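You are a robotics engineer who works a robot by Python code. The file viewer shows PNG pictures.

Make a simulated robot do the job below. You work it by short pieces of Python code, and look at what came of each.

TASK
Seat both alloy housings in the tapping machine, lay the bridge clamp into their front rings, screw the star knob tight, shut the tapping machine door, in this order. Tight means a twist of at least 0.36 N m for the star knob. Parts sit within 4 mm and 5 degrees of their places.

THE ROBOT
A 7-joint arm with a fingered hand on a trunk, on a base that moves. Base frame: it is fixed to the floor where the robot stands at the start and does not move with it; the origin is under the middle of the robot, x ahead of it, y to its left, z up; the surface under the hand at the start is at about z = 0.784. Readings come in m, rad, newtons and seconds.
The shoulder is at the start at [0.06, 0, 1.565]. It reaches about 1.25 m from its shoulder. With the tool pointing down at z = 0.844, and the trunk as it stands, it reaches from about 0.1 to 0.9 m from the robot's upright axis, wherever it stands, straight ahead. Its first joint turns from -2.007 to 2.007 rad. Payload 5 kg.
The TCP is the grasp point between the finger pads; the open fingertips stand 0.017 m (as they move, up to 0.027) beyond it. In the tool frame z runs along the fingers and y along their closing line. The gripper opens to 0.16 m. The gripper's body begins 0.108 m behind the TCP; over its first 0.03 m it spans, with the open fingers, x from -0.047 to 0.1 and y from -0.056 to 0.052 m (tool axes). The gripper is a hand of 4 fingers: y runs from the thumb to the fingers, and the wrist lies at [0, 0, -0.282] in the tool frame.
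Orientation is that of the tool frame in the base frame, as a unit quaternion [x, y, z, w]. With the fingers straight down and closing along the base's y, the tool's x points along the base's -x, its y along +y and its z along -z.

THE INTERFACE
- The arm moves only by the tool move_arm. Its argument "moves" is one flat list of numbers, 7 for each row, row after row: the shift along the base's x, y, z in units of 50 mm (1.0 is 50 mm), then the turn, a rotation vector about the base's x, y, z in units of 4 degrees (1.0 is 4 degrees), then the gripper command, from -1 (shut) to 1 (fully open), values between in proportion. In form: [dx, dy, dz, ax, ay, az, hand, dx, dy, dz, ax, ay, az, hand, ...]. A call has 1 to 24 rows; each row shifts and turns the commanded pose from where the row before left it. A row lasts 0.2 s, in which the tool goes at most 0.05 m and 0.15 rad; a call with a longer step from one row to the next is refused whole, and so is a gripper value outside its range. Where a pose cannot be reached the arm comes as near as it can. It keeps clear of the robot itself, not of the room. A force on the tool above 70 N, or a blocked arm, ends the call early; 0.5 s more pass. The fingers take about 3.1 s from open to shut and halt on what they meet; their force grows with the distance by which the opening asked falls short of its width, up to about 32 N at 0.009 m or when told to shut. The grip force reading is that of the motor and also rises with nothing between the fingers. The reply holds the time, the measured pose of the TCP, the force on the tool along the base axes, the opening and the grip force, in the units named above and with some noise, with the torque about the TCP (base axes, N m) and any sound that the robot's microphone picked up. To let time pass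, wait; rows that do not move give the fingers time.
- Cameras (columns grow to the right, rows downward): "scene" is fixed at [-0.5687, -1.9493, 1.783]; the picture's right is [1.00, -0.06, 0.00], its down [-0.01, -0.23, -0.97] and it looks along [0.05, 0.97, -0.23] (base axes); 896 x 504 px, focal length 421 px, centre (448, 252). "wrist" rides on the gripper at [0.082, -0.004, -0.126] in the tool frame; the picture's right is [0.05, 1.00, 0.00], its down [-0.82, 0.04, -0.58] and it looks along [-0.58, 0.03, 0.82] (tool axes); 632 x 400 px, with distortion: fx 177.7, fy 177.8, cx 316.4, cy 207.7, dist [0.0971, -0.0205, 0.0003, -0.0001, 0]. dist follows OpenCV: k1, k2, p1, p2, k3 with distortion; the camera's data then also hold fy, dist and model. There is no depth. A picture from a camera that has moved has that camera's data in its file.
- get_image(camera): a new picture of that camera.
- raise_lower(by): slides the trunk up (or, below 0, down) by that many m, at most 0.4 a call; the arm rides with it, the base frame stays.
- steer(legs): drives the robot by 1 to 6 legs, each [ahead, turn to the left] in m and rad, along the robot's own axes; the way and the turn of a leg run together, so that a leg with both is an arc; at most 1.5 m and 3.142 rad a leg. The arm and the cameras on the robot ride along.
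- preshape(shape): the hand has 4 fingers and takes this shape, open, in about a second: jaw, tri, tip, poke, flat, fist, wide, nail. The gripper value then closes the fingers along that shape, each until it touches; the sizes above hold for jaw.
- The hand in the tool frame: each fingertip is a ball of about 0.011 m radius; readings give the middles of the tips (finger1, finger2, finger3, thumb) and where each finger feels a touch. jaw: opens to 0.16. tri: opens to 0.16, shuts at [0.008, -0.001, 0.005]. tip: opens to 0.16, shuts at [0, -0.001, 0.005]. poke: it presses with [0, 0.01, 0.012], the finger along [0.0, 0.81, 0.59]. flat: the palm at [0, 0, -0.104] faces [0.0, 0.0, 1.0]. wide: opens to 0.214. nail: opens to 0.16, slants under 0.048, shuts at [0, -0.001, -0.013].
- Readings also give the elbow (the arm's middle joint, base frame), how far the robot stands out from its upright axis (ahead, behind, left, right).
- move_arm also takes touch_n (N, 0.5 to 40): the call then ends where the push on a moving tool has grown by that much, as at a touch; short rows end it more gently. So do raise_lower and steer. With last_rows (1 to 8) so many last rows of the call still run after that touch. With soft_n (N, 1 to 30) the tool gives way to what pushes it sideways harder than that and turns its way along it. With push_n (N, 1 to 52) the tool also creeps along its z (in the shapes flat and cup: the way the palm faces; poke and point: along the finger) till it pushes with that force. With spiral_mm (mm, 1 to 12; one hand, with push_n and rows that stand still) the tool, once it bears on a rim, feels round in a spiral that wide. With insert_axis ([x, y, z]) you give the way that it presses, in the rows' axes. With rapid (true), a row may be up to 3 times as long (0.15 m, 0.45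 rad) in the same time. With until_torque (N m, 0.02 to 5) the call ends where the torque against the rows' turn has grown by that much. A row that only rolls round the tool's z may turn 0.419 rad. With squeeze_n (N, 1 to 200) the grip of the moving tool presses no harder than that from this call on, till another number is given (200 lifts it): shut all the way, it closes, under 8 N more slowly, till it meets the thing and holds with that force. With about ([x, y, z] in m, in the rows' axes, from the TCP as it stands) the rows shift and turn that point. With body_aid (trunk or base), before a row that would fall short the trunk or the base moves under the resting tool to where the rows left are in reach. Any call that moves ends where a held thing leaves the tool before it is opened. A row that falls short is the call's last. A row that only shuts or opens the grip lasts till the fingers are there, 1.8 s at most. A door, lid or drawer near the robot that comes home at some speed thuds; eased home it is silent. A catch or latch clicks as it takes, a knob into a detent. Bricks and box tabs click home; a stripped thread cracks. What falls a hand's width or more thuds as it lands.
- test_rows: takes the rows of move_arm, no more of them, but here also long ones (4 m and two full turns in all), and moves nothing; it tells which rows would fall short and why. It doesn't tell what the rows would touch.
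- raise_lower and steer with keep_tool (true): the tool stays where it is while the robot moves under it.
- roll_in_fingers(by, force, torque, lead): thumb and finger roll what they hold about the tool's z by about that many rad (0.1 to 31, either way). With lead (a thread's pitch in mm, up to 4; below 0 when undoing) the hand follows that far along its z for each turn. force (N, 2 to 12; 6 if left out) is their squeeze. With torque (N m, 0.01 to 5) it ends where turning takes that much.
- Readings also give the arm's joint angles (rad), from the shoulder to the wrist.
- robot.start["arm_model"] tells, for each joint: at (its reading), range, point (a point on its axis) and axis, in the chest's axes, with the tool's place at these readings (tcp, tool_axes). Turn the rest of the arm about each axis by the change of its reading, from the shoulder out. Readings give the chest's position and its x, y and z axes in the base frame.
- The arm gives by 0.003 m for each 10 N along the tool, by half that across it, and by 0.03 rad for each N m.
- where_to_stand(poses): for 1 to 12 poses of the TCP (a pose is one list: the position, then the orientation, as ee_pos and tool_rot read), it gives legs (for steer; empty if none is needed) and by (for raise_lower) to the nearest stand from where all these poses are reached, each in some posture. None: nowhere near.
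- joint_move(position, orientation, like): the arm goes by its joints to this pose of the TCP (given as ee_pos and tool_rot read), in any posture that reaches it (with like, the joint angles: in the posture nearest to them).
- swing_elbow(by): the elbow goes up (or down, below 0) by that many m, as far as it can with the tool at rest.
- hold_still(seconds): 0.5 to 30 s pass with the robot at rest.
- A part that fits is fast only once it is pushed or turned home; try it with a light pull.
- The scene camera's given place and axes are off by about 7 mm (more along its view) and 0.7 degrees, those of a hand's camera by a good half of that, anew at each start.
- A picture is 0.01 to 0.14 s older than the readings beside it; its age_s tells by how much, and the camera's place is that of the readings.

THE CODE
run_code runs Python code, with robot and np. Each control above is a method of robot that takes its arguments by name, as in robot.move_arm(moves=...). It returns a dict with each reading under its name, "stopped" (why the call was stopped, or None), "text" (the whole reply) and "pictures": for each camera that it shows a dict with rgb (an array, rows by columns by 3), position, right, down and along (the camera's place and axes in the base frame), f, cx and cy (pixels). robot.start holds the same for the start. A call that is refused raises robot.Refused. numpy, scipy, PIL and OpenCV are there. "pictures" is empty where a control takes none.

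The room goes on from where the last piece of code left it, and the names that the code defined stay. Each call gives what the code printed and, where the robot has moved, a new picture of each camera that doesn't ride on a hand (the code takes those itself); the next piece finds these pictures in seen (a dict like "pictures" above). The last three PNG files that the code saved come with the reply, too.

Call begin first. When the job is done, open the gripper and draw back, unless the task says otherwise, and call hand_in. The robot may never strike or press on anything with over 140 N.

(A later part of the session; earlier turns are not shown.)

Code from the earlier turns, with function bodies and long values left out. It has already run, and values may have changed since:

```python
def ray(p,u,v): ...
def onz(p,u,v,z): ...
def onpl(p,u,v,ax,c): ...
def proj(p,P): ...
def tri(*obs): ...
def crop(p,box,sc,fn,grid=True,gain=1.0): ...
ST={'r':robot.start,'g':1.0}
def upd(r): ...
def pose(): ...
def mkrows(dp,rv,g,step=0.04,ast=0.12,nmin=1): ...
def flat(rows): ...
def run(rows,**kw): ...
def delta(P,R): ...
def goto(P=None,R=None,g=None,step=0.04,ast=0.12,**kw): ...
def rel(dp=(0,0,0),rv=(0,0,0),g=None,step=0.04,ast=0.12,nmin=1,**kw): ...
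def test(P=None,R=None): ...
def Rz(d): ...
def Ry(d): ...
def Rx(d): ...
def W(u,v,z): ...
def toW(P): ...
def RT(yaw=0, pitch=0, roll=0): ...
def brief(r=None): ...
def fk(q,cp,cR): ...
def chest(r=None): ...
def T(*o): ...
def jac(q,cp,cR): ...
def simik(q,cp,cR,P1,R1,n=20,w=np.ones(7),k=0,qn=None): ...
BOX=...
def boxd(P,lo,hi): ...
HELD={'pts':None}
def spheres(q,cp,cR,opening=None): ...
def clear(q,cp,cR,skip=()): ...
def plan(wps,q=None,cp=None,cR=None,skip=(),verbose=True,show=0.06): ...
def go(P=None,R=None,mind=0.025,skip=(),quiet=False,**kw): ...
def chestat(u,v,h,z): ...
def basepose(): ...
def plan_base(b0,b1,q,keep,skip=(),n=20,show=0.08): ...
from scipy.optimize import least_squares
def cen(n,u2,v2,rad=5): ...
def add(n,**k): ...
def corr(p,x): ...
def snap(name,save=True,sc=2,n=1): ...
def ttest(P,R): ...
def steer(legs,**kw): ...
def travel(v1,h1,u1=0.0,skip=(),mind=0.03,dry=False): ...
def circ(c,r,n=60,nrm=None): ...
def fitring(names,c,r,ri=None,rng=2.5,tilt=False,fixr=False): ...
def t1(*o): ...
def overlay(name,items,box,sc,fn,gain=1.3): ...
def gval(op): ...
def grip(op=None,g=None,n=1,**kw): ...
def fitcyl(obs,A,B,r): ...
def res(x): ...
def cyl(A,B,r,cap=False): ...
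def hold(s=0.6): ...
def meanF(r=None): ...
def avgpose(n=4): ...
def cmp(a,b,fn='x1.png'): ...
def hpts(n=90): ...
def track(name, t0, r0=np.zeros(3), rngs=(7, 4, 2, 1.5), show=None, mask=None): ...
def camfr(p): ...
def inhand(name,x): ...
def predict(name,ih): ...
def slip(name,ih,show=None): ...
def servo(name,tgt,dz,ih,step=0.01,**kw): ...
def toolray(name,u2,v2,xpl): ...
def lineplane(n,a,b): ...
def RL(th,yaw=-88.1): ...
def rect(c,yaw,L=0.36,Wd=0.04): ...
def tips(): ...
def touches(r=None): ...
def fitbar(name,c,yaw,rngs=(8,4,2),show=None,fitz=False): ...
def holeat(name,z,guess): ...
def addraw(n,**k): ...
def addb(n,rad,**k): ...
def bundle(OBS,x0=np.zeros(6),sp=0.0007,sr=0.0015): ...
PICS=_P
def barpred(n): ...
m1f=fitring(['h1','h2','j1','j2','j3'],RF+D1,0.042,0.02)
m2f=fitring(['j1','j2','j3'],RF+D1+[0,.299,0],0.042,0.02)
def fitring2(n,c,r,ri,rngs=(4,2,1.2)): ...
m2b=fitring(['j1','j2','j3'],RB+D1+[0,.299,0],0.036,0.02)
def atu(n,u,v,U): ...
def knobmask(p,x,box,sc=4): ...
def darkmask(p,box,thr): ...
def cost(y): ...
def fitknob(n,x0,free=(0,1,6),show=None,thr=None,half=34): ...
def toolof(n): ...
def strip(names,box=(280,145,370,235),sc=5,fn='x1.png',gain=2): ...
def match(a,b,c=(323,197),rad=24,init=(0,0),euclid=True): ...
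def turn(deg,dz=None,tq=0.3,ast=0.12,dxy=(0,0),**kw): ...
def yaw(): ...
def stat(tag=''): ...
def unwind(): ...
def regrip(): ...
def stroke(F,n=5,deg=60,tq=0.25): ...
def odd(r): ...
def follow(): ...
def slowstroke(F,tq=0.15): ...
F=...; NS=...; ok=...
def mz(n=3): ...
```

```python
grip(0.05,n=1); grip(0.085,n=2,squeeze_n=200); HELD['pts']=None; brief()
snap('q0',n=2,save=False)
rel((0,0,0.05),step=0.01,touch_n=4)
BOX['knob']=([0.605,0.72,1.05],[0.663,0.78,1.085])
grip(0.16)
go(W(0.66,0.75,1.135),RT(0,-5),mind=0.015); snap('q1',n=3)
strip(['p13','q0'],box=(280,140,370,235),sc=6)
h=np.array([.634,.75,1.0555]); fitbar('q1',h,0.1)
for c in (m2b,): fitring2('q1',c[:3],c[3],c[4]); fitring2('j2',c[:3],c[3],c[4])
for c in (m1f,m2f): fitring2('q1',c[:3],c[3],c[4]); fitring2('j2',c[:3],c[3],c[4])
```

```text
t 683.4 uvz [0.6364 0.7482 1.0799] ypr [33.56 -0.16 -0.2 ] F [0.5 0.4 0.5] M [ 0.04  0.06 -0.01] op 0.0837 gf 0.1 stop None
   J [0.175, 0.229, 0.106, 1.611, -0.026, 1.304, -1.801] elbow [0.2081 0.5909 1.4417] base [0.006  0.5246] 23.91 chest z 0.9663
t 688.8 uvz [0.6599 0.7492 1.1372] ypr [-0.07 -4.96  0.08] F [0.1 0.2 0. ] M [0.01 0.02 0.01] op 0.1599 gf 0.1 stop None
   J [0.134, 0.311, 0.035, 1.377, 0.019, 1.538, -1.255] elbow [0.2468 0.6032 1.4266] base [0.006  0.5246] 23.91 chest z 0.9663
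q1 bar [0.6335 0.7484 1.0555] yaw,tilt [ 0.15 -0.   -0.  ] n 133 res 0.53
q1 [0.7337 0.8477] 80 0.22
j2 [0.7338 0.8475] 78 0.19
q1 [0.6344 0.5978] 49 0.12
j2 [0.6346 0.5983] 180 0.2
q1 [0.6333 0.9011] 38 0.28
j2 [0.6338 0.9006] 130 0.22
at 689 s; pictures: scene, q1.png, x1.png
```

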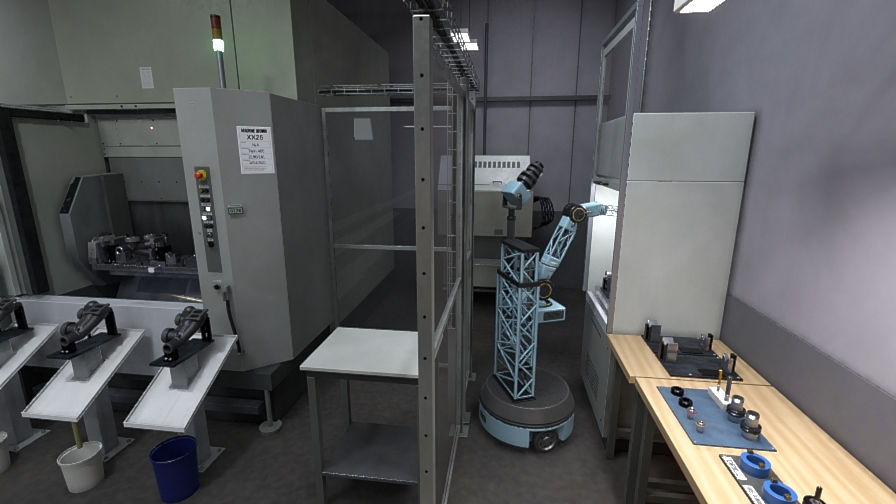

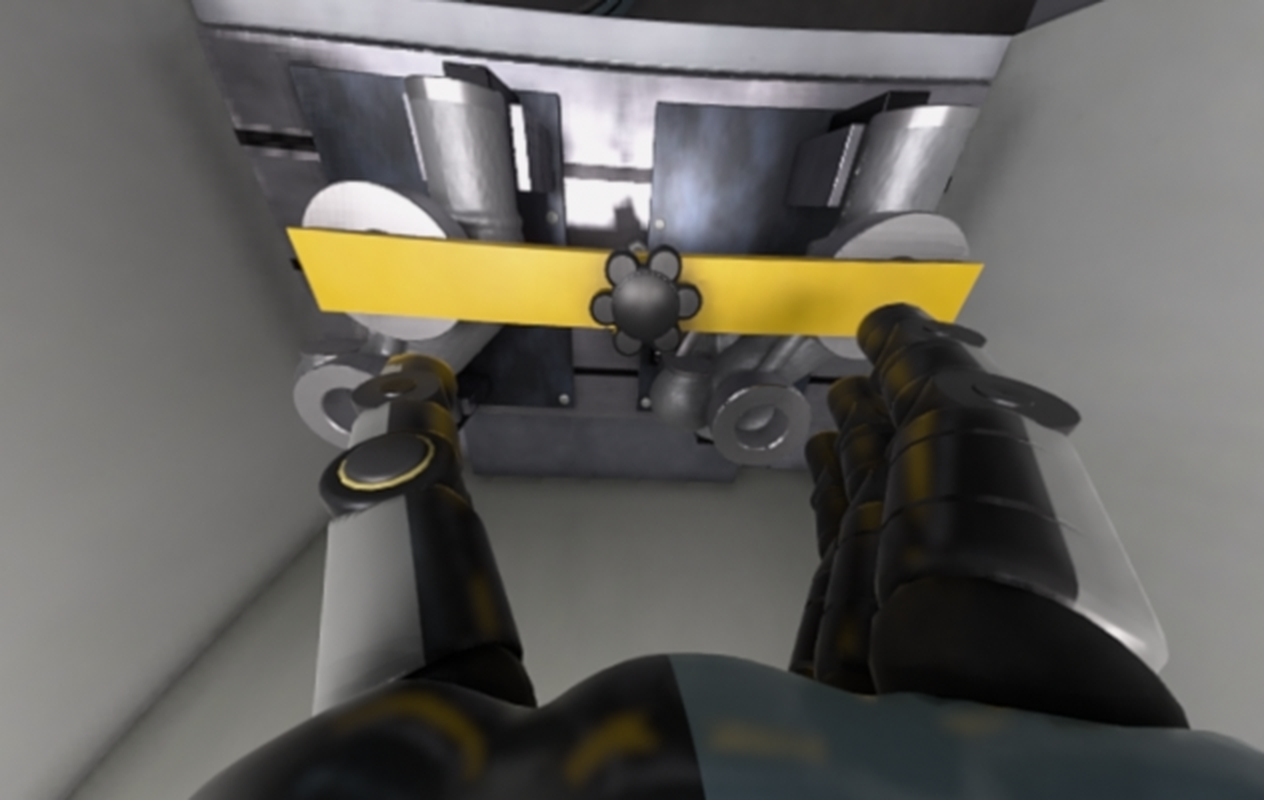

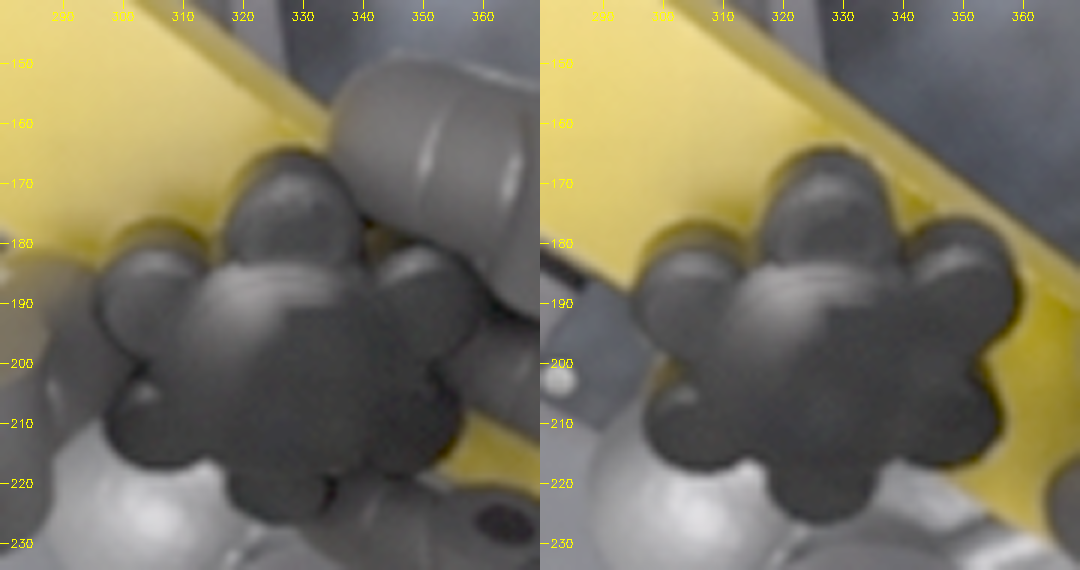

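```python
go(W(0.52,0.75,1.13),RT(0,0),quiet=True,mind=0.015)
go(W(0.44,0.72,1.10),RT(0,0))
q=np.array(ST['r']['joint angles']); b=basepose()
for vb,hd in [(0.15,80),(0.05,82),(0.15,70)]:
    print('---',vb,hd); c=chestat(0,vb,hd,1.45)
    w,q1=plan([(W(0.15,0.70,1.5),RL(0,-20)),(W(0.2,0.72,1.5),RL(20,-90)),(W(0.25,0.72,1.56),RL(55,-90)),(W(0.28,0.72,1.6),RL(90,-90)),(W(0.385,0.72,1.6),RL(90,-90))],q,*c,show=0.15,skip=('handle',))
```

```text
t 691.1 uvz [0.441  0.718  1.1005] ypr [ 0.28 -0.06  0.57] F [ 0.   0.8 -0.1] M [-0.    0.01 -0.01] op 0.1599 gf 0.0 stop None
   J [0.075, -0.166, 0.063, 2.009, 0.019, 1.295, -1.175] elbow [0.0191 0.5375 1.4657] base [0.006  0.5246] 23.91 chest z 0.9663
--- 0.15 80
 plan [0.15 0.7  1.5 ] q [ 0.16  0.07  0.06  1.96 -0.    1.12  0.08] elb [0.03 0.28 1.95] err 0.000 lim 0.16 {}
 plan [0.2  0.72 1.5 ] q [ 0.04  0.1   0.04  1.96 -0.4   1.05  1.59] elb [0.03 0.3  1.94] err 0.000 lim 0.36 {('fing', 'door'): 0.126}
 plan [0.25 0.72 1.56] q [-0.1   0.12  0.06  2.04 -1.05  1.24  2.06] elb [0.02 0.31 1.94] err 0.000 lim 0.41 {('fing', 'door'): 0.101, ('fing', 'mtop'): 0.131}
 plan [0.28 0.72 1.6 ] q [-0.19  0.27  0.01  2.15 -1.55  1.59  2.43] elb [0.01 0.39 1.92] err 0.000 lim 0.41 {('fing', 'door'): 0.102, ('fing', 'mtop'): 0.132, ('thumb', 'door'): 0.136}
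 plan [0.385 0.72  1.6  ] q [-0.06  0.29 -0.08  2.13 -1.7   1.43  2.43] elb [0.03 0.39 1.92] err 0.000 lim 0.41 {('fing', 'door'): 0.017, ('fing', 'mtop'): 0.047, ('thumb', 'door'): 0.054, ('thumb', 'mtop'): 0.108}
--- 0.05 82
 plan [0.15 0.7  1.5 ] q [ 0.1   0.25  0.    1.72 -0.    1.17  0.11] elb [0.05 0.27 1.92] err 0.000 lim 0.17 {}
 plan [0.2  0.72 1.5 ] q [-0.16  0.29 -0.22  1.72 -0.32  1.1   1.53] elb [0.01 0.29 1.92] err 0.000 lim 0.55 {('fing', 'door'): 0.126}
 plan [0.25 0.72 1.56] q [-0.39  0.32 -0.33  1.79 -0.95  1.19  1.95] elb [-0.03  0.3   1.91] err 0.000 lim 0.60 {('fing', 'door'): 0.101, ('fing', 'mtop'): 0.131}
 plan [0.28 0.72 1.6 ] q [-0.52  0.47 -0.46  1.9  -1.45  1.41  2.32] elb [-0.07  0.36  1.88] err 0.000 lim 0.60 {('fing', 'door'): 0.102, ('fing', 'mtop'): 0.132, ('thumb', 'door'): 0.136}
 plan [0.385 0.72  1.6  ] q [-0.39  0.49 -0.52  1.88 -1.54  1.26  2.34] elb [-0.04  0.37  1.87] err 0.000 lim 0.63 {('fing', 'door'): 0.017, ('fing', 'mtop'): 0.047, ('thumb', 'door'): 0.054, ('thumb', 'mtop'): 0.108}
--- 0.15 70
 plan [0.15 0.7  1.5 ] q [ 0.06  0.07  0.17  1.96 -0.01  1.12  0.11] elb [0.05 0.28 1.95] err 0.000 lim 0.16 {}
 plan [0.2  0.72 1.5 ] q [-0.06  0.1   0.14  1.96 -0.41  1.07  1.62] elb [0.04 0.3  1.94] err 0.000 lim 0.36 {('fing', 'door'): 0.126}
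 plan [0.25 0.72 1.56] q [-0.2   0.13  0.16  2.03 -1.06  1.27  2.08] elb [0.03 0.31 1.94] err 0.000 lim 0.41 {('fing', 'door'): 0.101, ('fing', 'mtop'): 0.131}
 plan [0.28 0.72 1.6 ] q [-0.3   0.28  0.11  2.15 -1.55  1.63  2.42] elb [0.03 0.38 1.92] err 0.000 lim 0.38 {('fing', 'door'): 0.102, ('fing', 'mtop'): 0.132, ('thumb', 'door'): 0.136}
 plan [0.385 0.72  1.6  ] q [-0.17  0.29  0.02  2.13 -1.69  1.47  2.42] elb [0.05 0.39 1.92] err 0.000 lim 0.41 {('fing', 'door'): 0.017, ('fing', 'mtop'): 0.047, ('thumb', 'door'): 0.054, ('thumb', 'mtop'): 0.108}
at 691 s; pictures: scene
```

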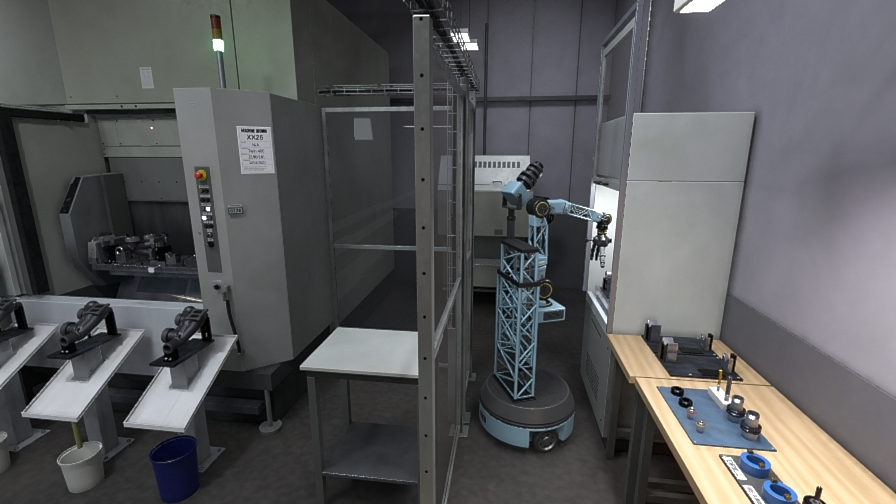

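```python
travel(0.13,78)
b=basepose(); w,_=plan_base(b,(b[0],b[1],b[2],1.52),ST['r']['joint angles'],False)
assert w>0.05
r=upd(robot.raise_lower(by=0.3)); odd(r); r=upd(robot.raise_lower(by=1.52-r['chest position'][2])); odd(r); brief()
go(W(0.15,0.70,1.55),RL(0,-20),quiet=True)
go(W(0.2,0.72,1.55),RL(20,-90))
go(W(0.22,0.72,1.57),RL(55,-90))
go(W(0.24,0.72,1.6),RL(90,-90)); snap('r1',n=2);
```

```text
base [ 0.01  0.52 89.12  0.97] tcp [0.012 1.001 1.102] q [ 0.08 -0.17  0.06  2.01  0.02  1.3  -1.18] elb [0.   0.54 1.47] {}
 base [ 0.    0.13 89.12  0.97] tcp [0.006 0.607 1.102] q [ 0.08 -0.17  0.06  2.01  0.02  1.3  -1.18] elb [-0.01  0.15  1.47] {}
 base [ 0.    0.13 78.    0.97] tcp [0.098 0.596 1.102] q [ 0.08 -0.17  0.06  2.01  0.02  1.3  -1.18] elb [-0.    0.15  1.47] {}
t 698.2 uvz [0.0932 0.5941 1.0992] ypr [54.37 -0.3   0.49] F [0.2 0.9 0.2] M [0.01 0.   0.01] op 0.1599 gf 0.0 stop None
   J [0.075, -0.164, 0.063, 2.009, 0.019, 1.299, -1.175] elbow [-0.0029  0.1503  1.4663] base [-0.0033  0.1325] 78.28 chest z 0.9651
 base [-0.    0.13 78.28  1.52] tcp [0.092 0.599 1.655] q [ 0.08 -0.16  0.06  2.01  0.02  1.3  -1.18] elb [-0.    0.15  2.02] {}
t 706.1 uvz [0.0927 0.596  1.6536] ypr [54.48 -0.24  0.34] F [0.1 0.  0.5] M [-0.02 -0.   -0.02] op 0.1599 gf 0.0 stop None
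   J [0.082, -0.162, 0.068, 2.009, 0.019, 1.299, -1.176] elbow [-0.0027  0.1518  2.0176] base [-0.0033  0.1325] 78.39 chest z 1.5203
t 711.6 uvz [0.2012 0.7202 1.5493] ypr [-90.47  -0.11  20.13] F [ 0.5  0.3 -1. ] M [-0.01  0.01  0.01] op 0.1599 gf 0.0 stop None
   J [-0.068, 0.157, -0.037, 1.937, -0.403, 1.021, 1.611] elbow [0.0277 0.3082 2.0045] base [-0.0033  0.1325] 78.39 chest z 1.5203
t 713.4 uvz [0.219  0.7203 1.5705] ypr [-90.03   0.34  54.84] F [0.  0.3 0.1] M [ 0.04 -0.03  0.01] op 0.1599 gf 0.1 stop None
   J [-0.293, 0.229, -0.052, 2.046, -1.051, 1.211, 2.182] elbow [-0.0041  0.3443  1.996 ] base [-0.0033  0.1325] 78.39 chest z 1.5203
t 715.1 uvz [0.2403 0.721  1.6006] ypr [-89.66  -0.4   90.02] F [ 0.6 -0.4  0.4] M [-0.04 -0.03  0.01] op 0.1599 gf 0.0 stop None
   J [-0.424, 0.422, -0.141, 2.133, -1.47, 1.569, 2.553] elbow [-0.0348  0.427   1.9588] base [-0.0033  0.1325] 78.39 chest z 1.5203
at 715 s; pictures: scene, r1.png
```

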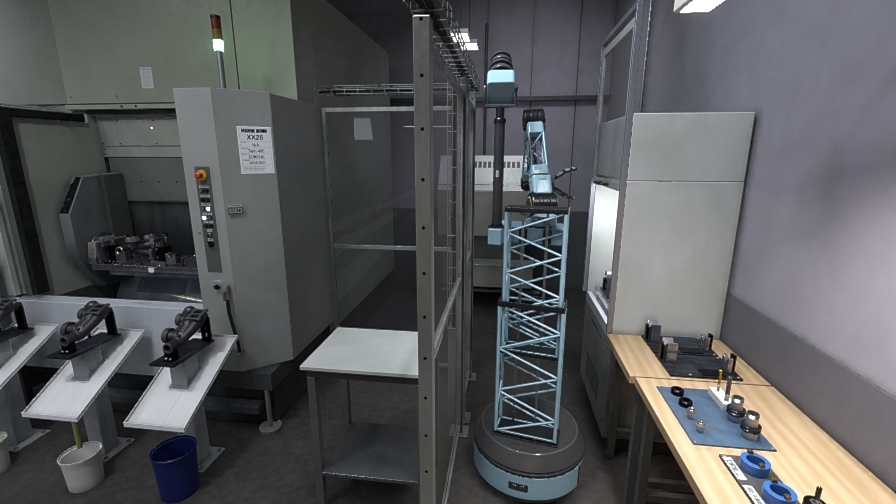

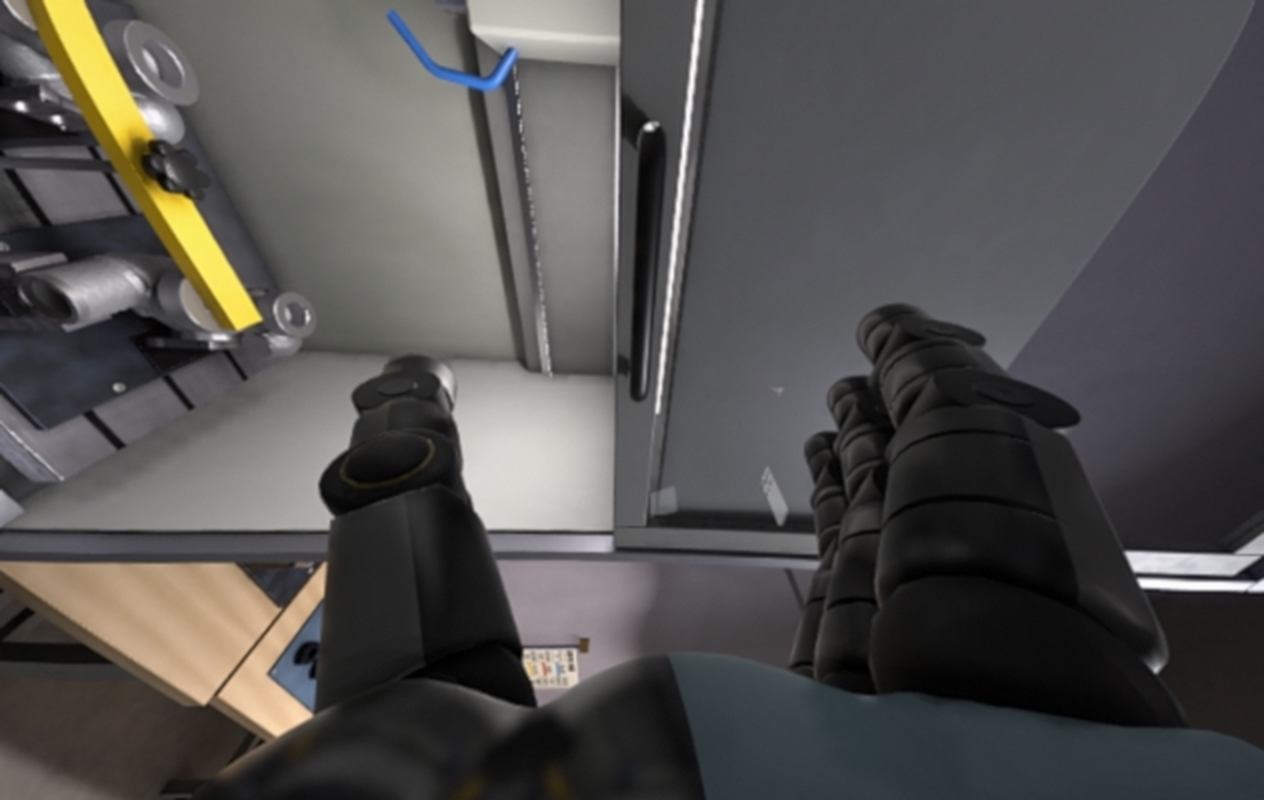

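```python
go(W(0.28,0.72,1.67),RL(90,-90),quiet=True); snap('r2',n=2)
go(W(0.28,0.72,1.54),RL(90,-90),quiet=True); snap('r3',n=2);
```

```text
at 717 s; pictures: scene, r2.png, r3.png
```

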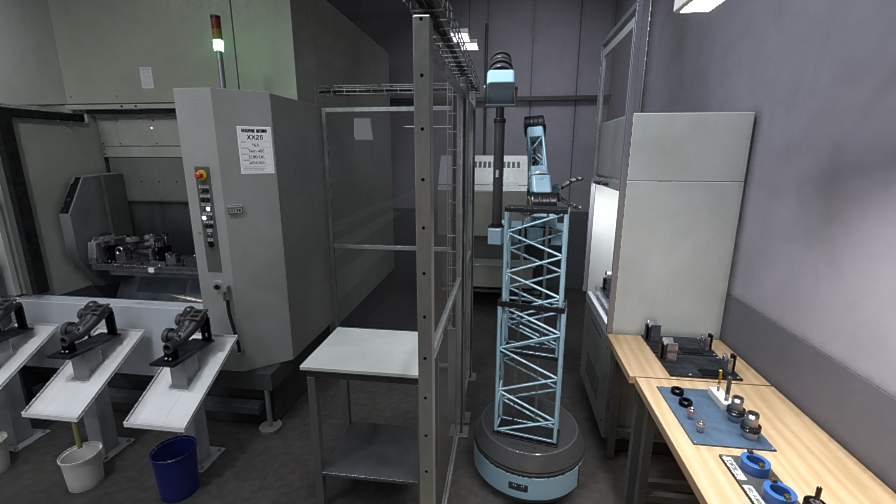

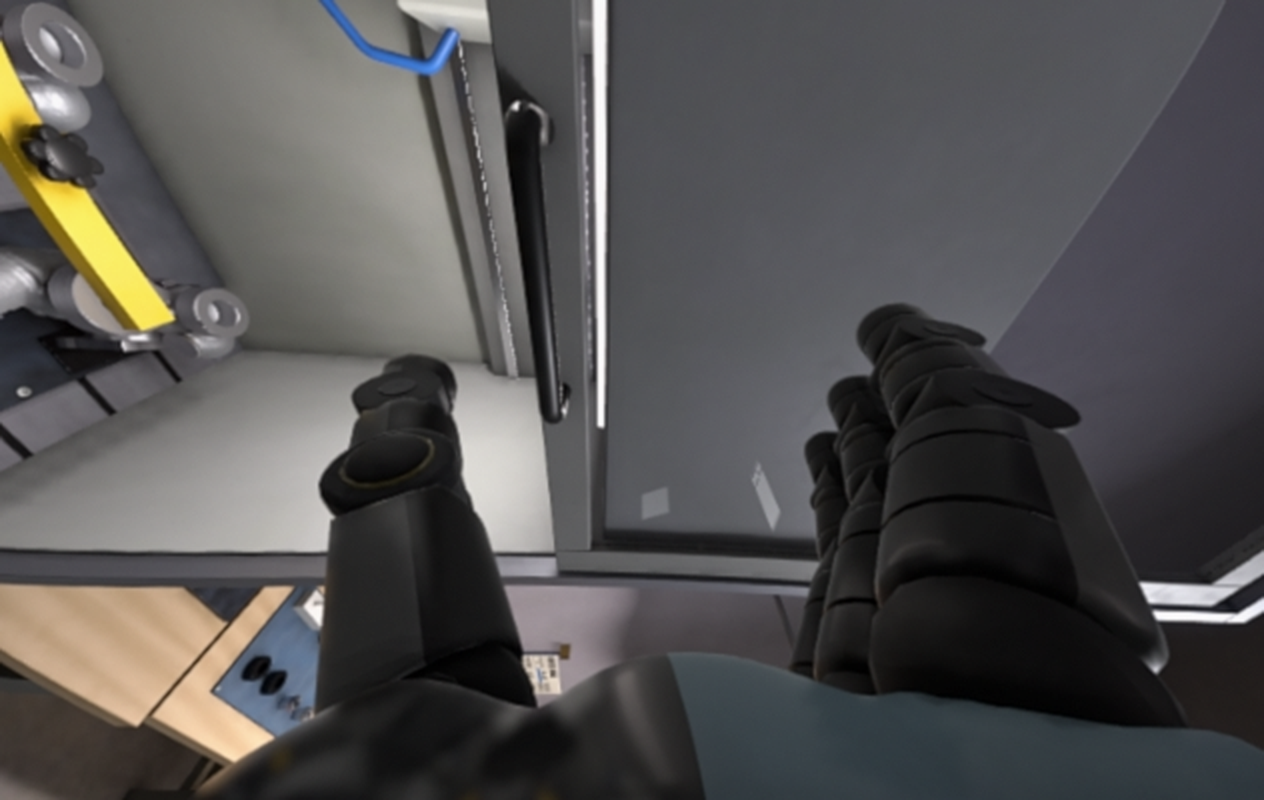

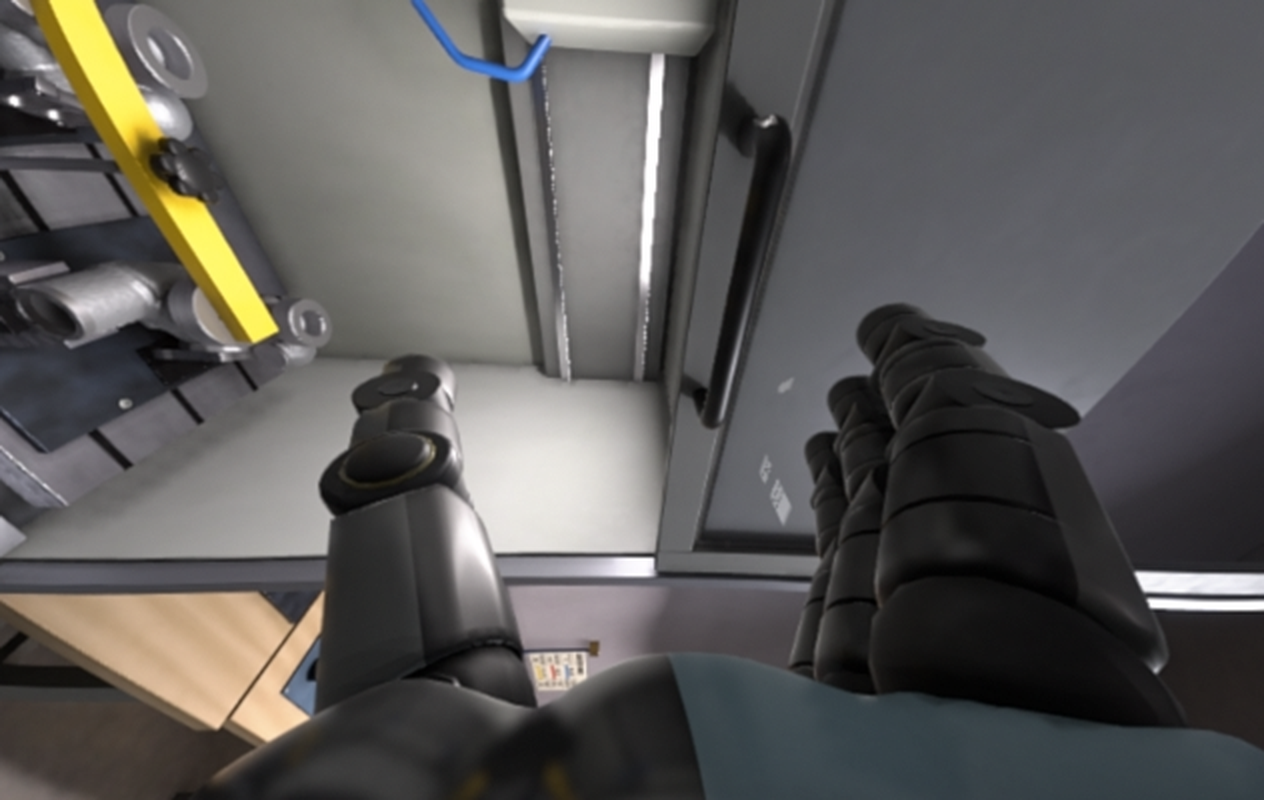

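```python
print('end L',*T(('r1',652,135),('r2',521,120),('r3',772,134)))
print('end R',*T(('r1',639,392),('r2',552,412),('r3',712,417)))
print('door corner',*T(('r1',614,547),('r2',557,571),('r3',657,572)))
print('frame joint',*T(('r1',647,527),('r2',593,550),('r3',692,551)))
print('foot R',*T(('r2',563,398),('r3',700,400)))
obs=[('r1',639,160),('r1',665,160),('r1',634,300),('r1',653,300),('r2',509,160),('r2',541,160),('r2',528,300),('r2',551,300),('r3',752,165),('r3',786,165),('r3',725,300),('r3',750,300)]
def res(x):
    a=W(x[0],0.6,x[1]); b=W(x[0],0.85,x[1]); out=[]
    for n,u,v in obs:
        o,d=ray(PICS[n],u/2-.25,v/2-.25); c=np.cross(d,b-a); out.append(abs((a-o)@c)/np.linalg.norm(c)-x[2])
    return np.array(out)
s_=least_squares(res,[.39,1.6,.01]); HB=s_.x; print(HB,np.round(s_.fun*1000,1))
```

```text
end L [0.3901 0.8093 1.6025] [0.0022 0.0009 0.0013]
end R [0.3856 0.6359 1.6041] [0.0006 0.0003 0.0003]
door corner [0.4209 0.3573 1.5854] [0.0004 0.0002 0.0006]
frame joint [0.4353 0.3831 1.6306] [0.0009 0.0003 0.0007]
foot R [0.4325 0.6199 1.6043] [0.001 0.001]
[0.3856 1.6032 0.0076] [ 0.3  0.2 -0.7 -0.3  0.1  0.5 -0.3 -0.8  0.7  0.5 -0.1 -0.1]
at 717 s; pictures: none, as the robot has not moved
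```

```python
BOX['door']=([0.43,0.31,1.575],[0.48,1.15,2.7]); del BOX['handle']
grip(0.06)
go(W(0.33,0.723,HB[1]+0.001),RL(90,-90),quiet=True)
r=go(W(0.388,0.723,HB[1]+0.001),RL(90,-90),step=0.005,touch_n=3,mind=0.01)
snap('r4',n=2)
if not r['stopped']:
    grip(0.022,n=1); r=grip(g=-1,n=3,squeeze_n=200); brief(); print(touches())
    for i in range(4):
        r=rel((0,0,-0.005),step=0.0025,touch_n=25); r=hold(0.5); print(toW(r['ee_pos']),meanF(),toW(r['moment']),r['opening'])
        if np.linalg.norm(meanF())>28: break
```

```text
t 724.0 uvz [0.3884 0.7225 1.6042] ypr [-90.13   0.19  89.85] F [-0.5  1.2  0.3] M [0. 0. 0.] op 0.0599 gf 0.1 stop None
   J [-0.239, 0.436, -0.251, 2.107, -1.672, 1.372, 2.55] elbow [0.0111 0.4369 1.9552] base [-0.0033  0.1325] 78.39 chest z 1.5206
t 727.6 uvz [0.3959 0.7224 1.6019] ypr [-90.18   0.26  89.68] F [14.9  0.5 -2.3] M [-0.01 -0.04 -0.02] op 0.0063 gf 32.1 stop None
   J [-0.232, 0.442, -0.255, 2.105, -1.677, 1.367, 2.552] elbow [0.0155 0.4389 1.9537] base [-0.0034  0.1326] 78.39 chest z 1.5206
['touch: [[0.0313, 0.0065, -0.005], [0.0006, 0.0051, -0.0036], [-0.03, 0.0072, -0.0045], [-0.0005, -0.0063, -0.0066]]']
[0.3972 0.7222 1.5993] [17.2271  1.5659  3.27  ] [-0.0216  0.0569  0.    ] 0.0056
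[0.3984 0.7225 1.5967] [18.6488  0.8303  8.04  ] [-0.0255  0.1275  0.03  ] 0.0052
[0.3982 0.7225 1.5926] [18.7335  2.6012  8.81  ] [-0.0529  0.1628 -0.01  ] 0.0035
[0.3975 0.7219 1.587 ] [18.6763  0.9479  8.1   ] [-0.0686  0.1902  0.05  ] 0.0037
at 733 s; pictures: scene, r4.png
```

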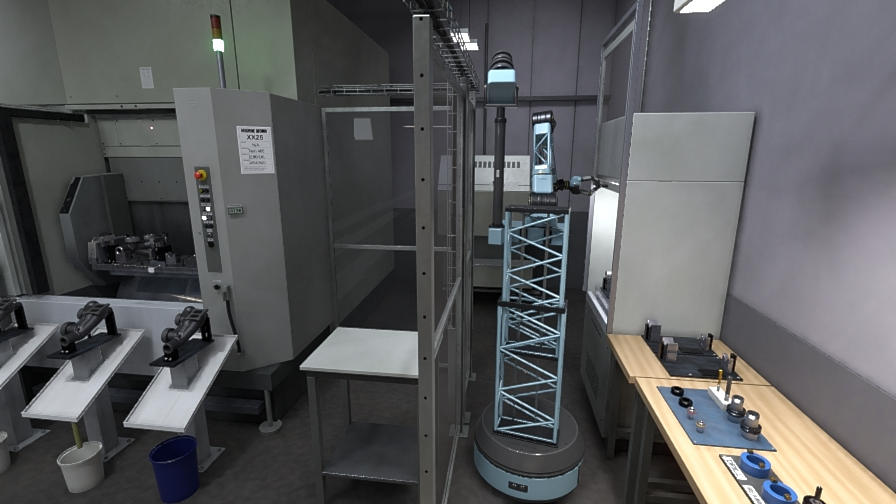

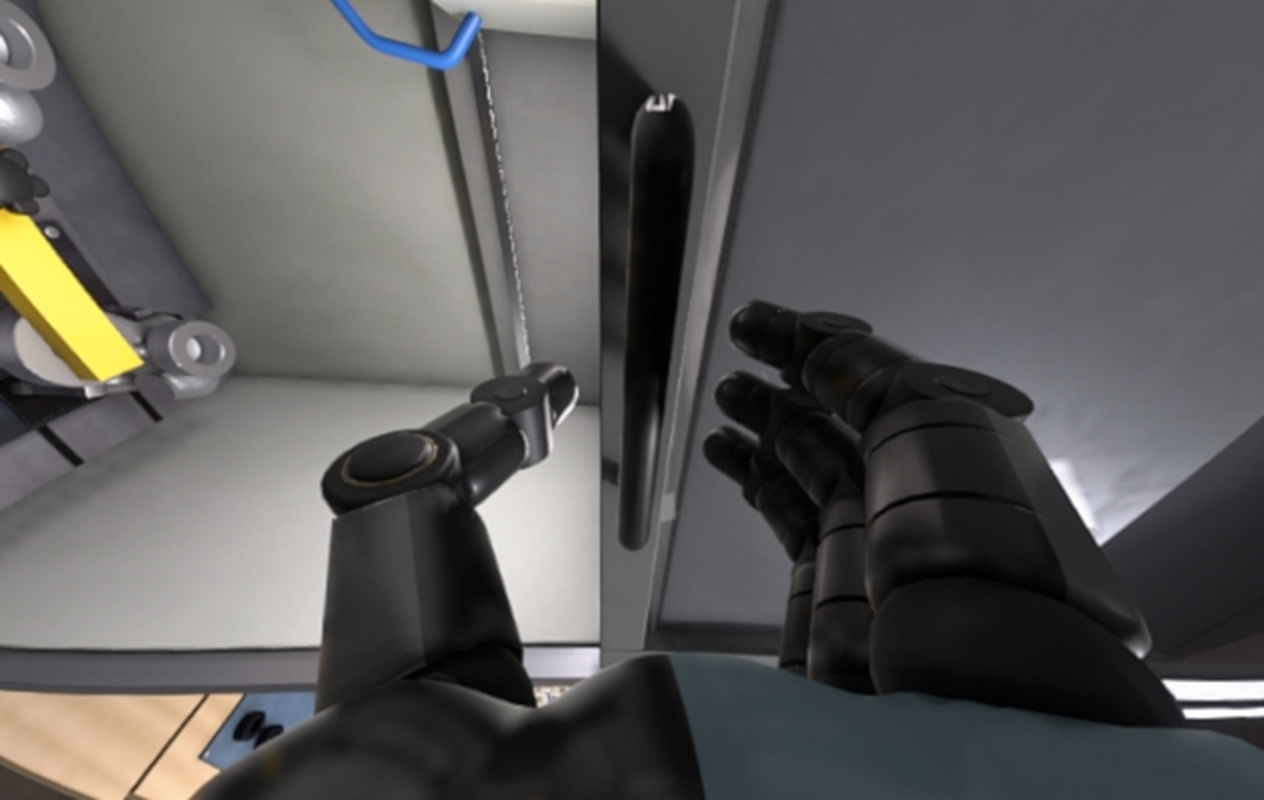

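```python
for i in range(4):
    F=meanF()
    if F[0]<4: break
    rel(W(min(0.004,F[0]*0.0003),0,0),step=0.002); r=hold(0.5); print(toW(r['ee_pos']),meanF(),r['opening'],r['gripper_force'])
print(touches())
r=upd(robot.raise_lower(by=-0.15,touch_n=20)); odd(r); brief()
snap('r5');
```

```text
[0.3988 0.7216 1.5844] [12.5241  0.7588  6.54  ] 0.0031 31.5
[0.4016 0.722  1.5857] [9.1881 0.6123 6.64  ] 0.0011 32.2
[0.4023 0.7221 1.5861] [8.1781 0.5634 7.5   ] 0.0003 32.0
[0.4056 0.7228 1.5862] [7.0053 0.4106 7.64  ] 0.0003 32.2
['touch: [[0.03, 0.0109, -0.0131], -, [-0.0299, 0.0114, -0.0124], -]']
t 748.4 uvz [0.4065 0.7217 1.4374] ypr [-90.13   0.09  89.72] F [10.5 -1.   8.4] M [-0.04  0.24  0.05] op 0.0003 gf 32.3 stop None
   J [-0.206, 0.469, -0.248, 2.103, -1.695, 1.354, 2.583] elbow [0.0202 0.4504 1.7968] base [-0.0033  0.1325] 78.39 chest z 1.3719
at 748 s; pictures: scene, r5.png
```

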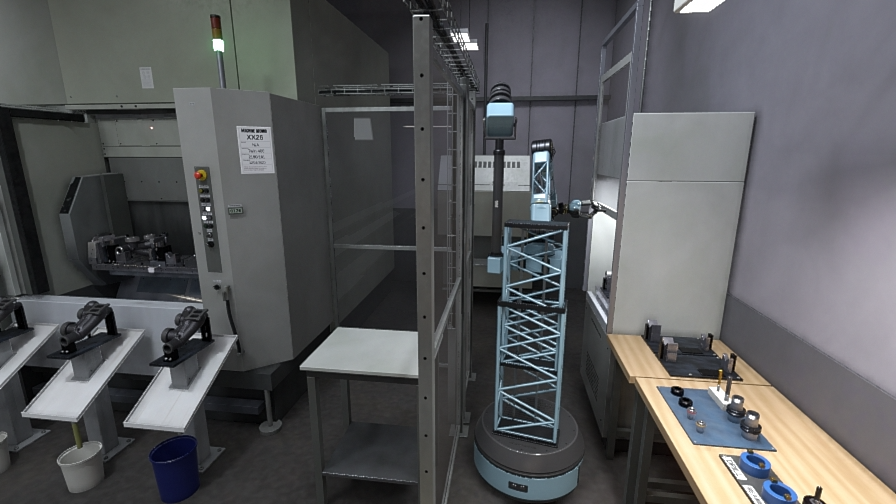

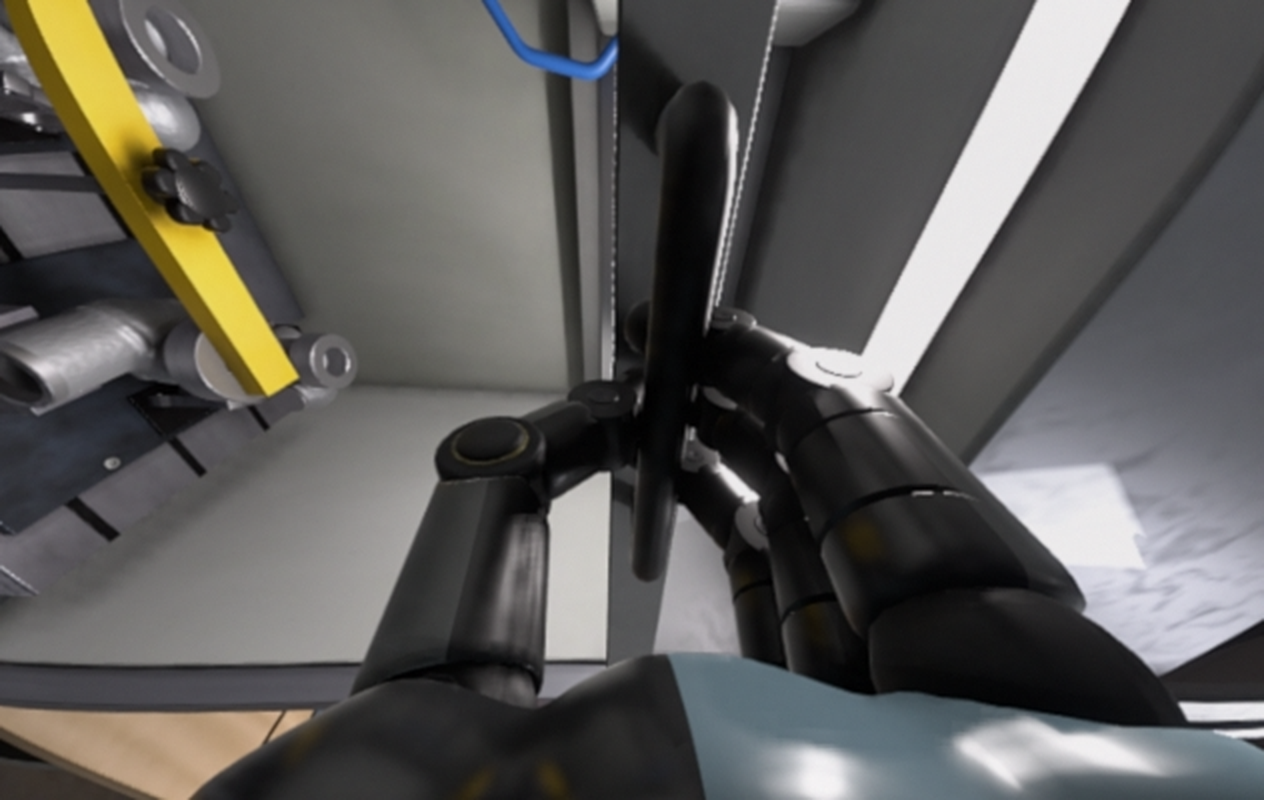

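```python
brief()
r=upd(robot.raise_lower(by=-0.25,touch_n=20)); odd(r); brief()
print(r['text'])
snap('door_a')
```

```text
t 748.4 uvz [0.4065 0.7217 1.4374] ypr [-90.13   0.09  89.72] F [10.5 -1.   8.4] M [-0.04  0.24  0.05] op 0.0003 gf 32.3 stop None
   J [-0.206, 0.469, -0.248, 2.103, -1.695, 1.354, 2.583] elbow [0.0202 0.4504 1.7968] base [-0.0033  0.1325] 78.39 chest z 1.3719
t 764.4 uvz [0.4065 0.7226 1.187 ] ypr [-90.18   0.16  89.56] F [10.8  1.4  9. ] M [-0.04  0.27 -0.02] op 0.0003 gf 32.0 stop None
   J [-0.204, 0.471, -0.248, 2.105, -1.696, 1.353, 2.587] elbow [0.0214 0.4505 1.551 ] base [-0.0033  0.1325] 78.39 chest z 1.1225
clock: 764.4
ee_pos: [0.5402, 0.6289, 1.187]
tool_rot: [0.549, 0.45, 0.445, 0.546]
ft_force: [10.9, -0.8, 9.0]
moment: [0.01, 0.27, -0.02]
opening: 0.0003
gripper_force: 32.0
shape: jaw
fingertips: [[0.0305, 0.0009, 0.0031], [0.0, 0.0129, 0.0079], [-0.0311, 0.0008, 0.003], [0.0, -0.0021, -0.0002]]
touch: [[0.0296, 0.0138, -0.0173], -, [-0.0295, 0.0134, -0.0181], -]
joint angles: [-0.204, 0.471, -0.248, 2.105, -1.696, 1.353, 2.587]
elbow: [0.1093, 0.4376, 1.551]
trunk travel left (down, up): [-0.476, 0.514]
robot x, y, heading: [0.0227, 0.1306, 1.171]
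stands out: [0.739, 0.31, 0.35, 0.35]
chest position: [0.0228, 0.1267, 1.1225]
chest axes: [[0.3923, 0.9199, 0.0001], [-0.9199, 0.3923, 0.0006], [0.0005, -0.0003, 1.0]]
stops so far: 1
at 764 s; pictures: scene, door_a.png
```

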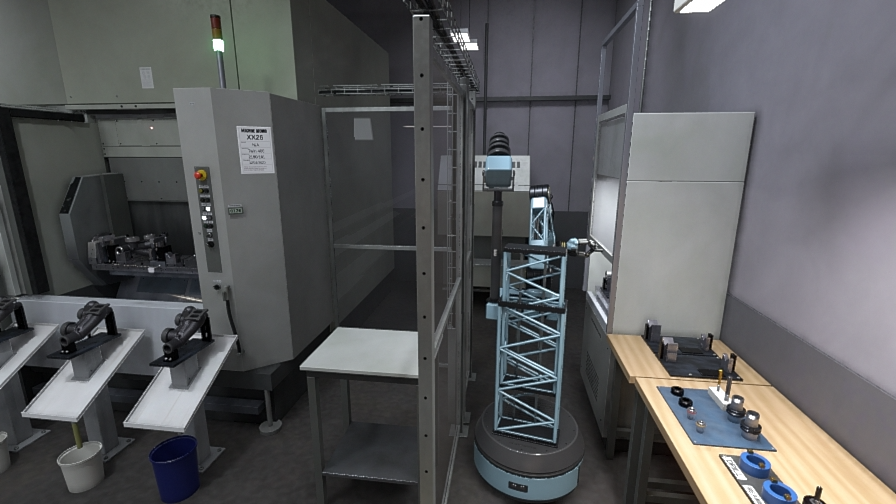

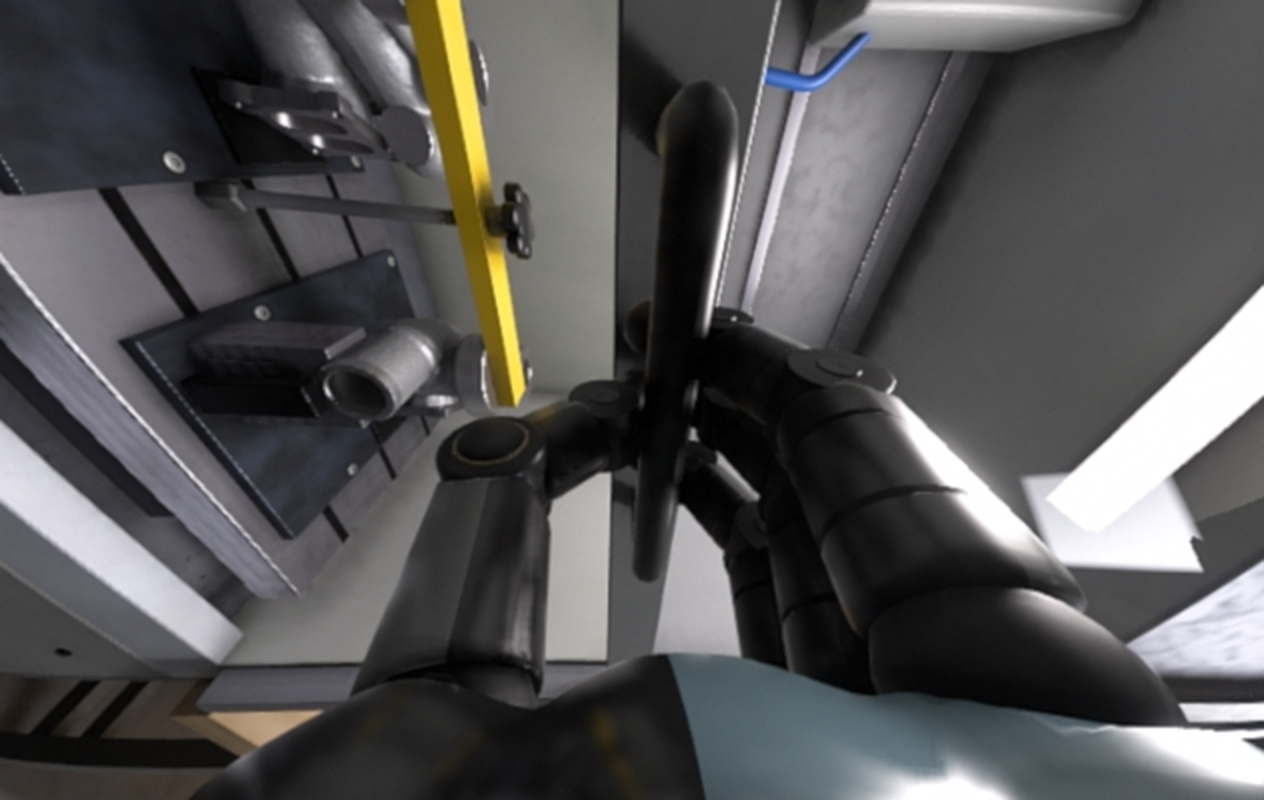

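```python
r=upd(robot.raise_lower(by=-0.27,touch_n=15)); odd(r); brief()
snap('door_b')
```

```text
t 781.8 uvz [0.4058 0.7236 0.918 ] ypr [-90.18   0.16  89.56] F [11.1 -0.7  9.4] M [-0.05  0.26 -0.02] op 0.0003 gf 32.2 stop None
   J [-0.202, 0.468, -0.246, 2.101, -1.695, 1.354, 2.58] elbow [0.0213 0.4475 1.2771] base [-0.0033  0.1325] 78.39 chest z 0.8507
at 782 s; pictures: scene, door_b.png
```

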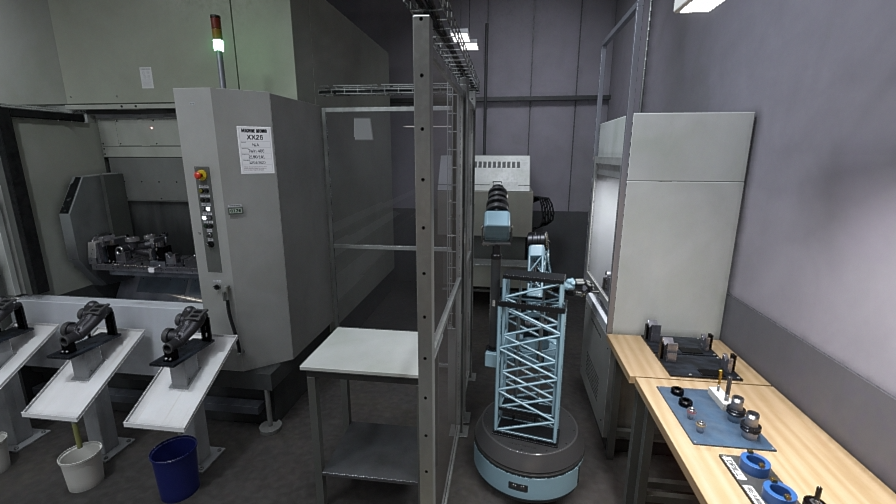

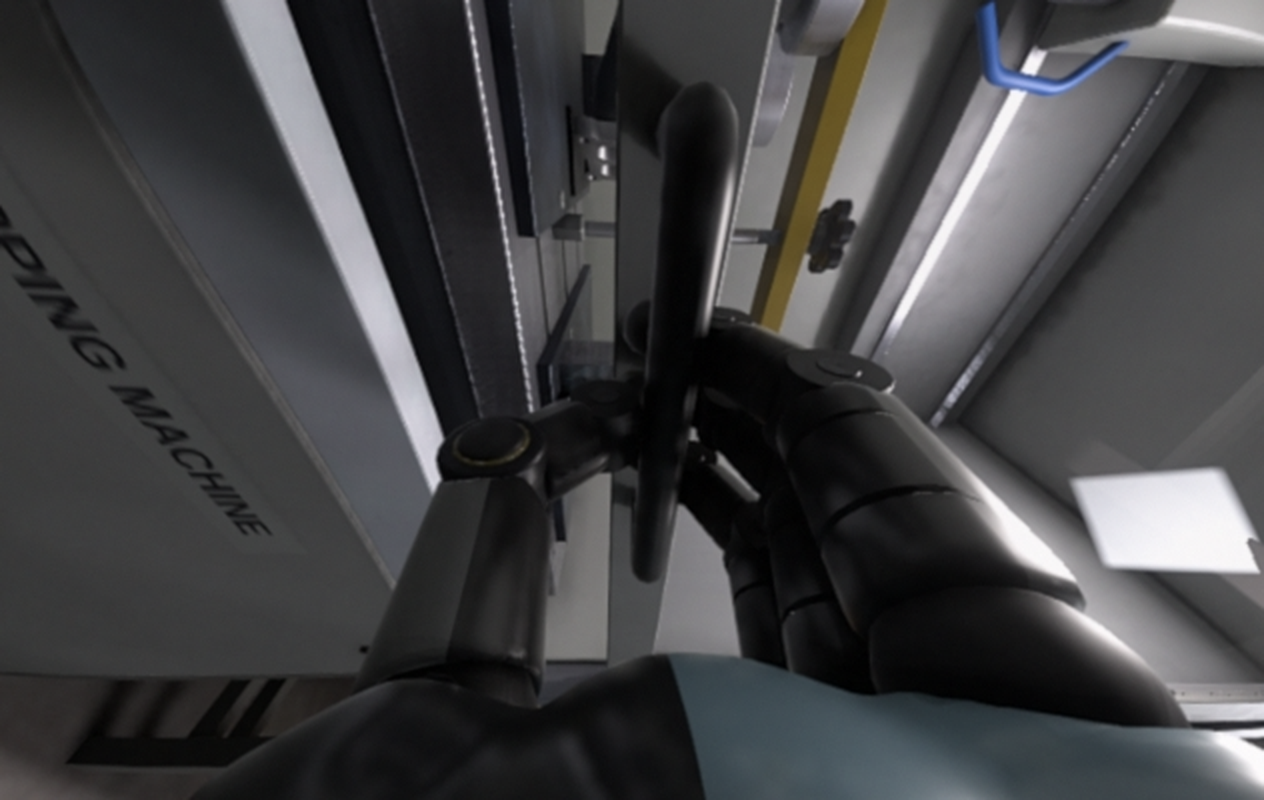

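```python
r=upd(robot.raise_lower(by=-0.08,touch_n=10)); odd(r); brief()
print(r['touch'])
snap('door_c')
```

```text
t 787.2 uvz [0.4069 0.722  0.8373] ypr [-90.18   0.16  89.56] F [11.4 -0.9  8.9] M [0.   0.29 0.02] op 0.0003 gf 32.0 stop None
   J [-0.202, 0.471, -0.248, 2.103, -1.695, 1.353, 2.585] elbow [0.0224 0.4512 1.1987] base [-0.0033  0.1325] 78.39 chest z 0.7721
[[0.03, 0.0141, -0.0185], None, [-0.0309, 0.0149, -0.0186], None]
at 787 s; pictures: scene, door_c.png
```

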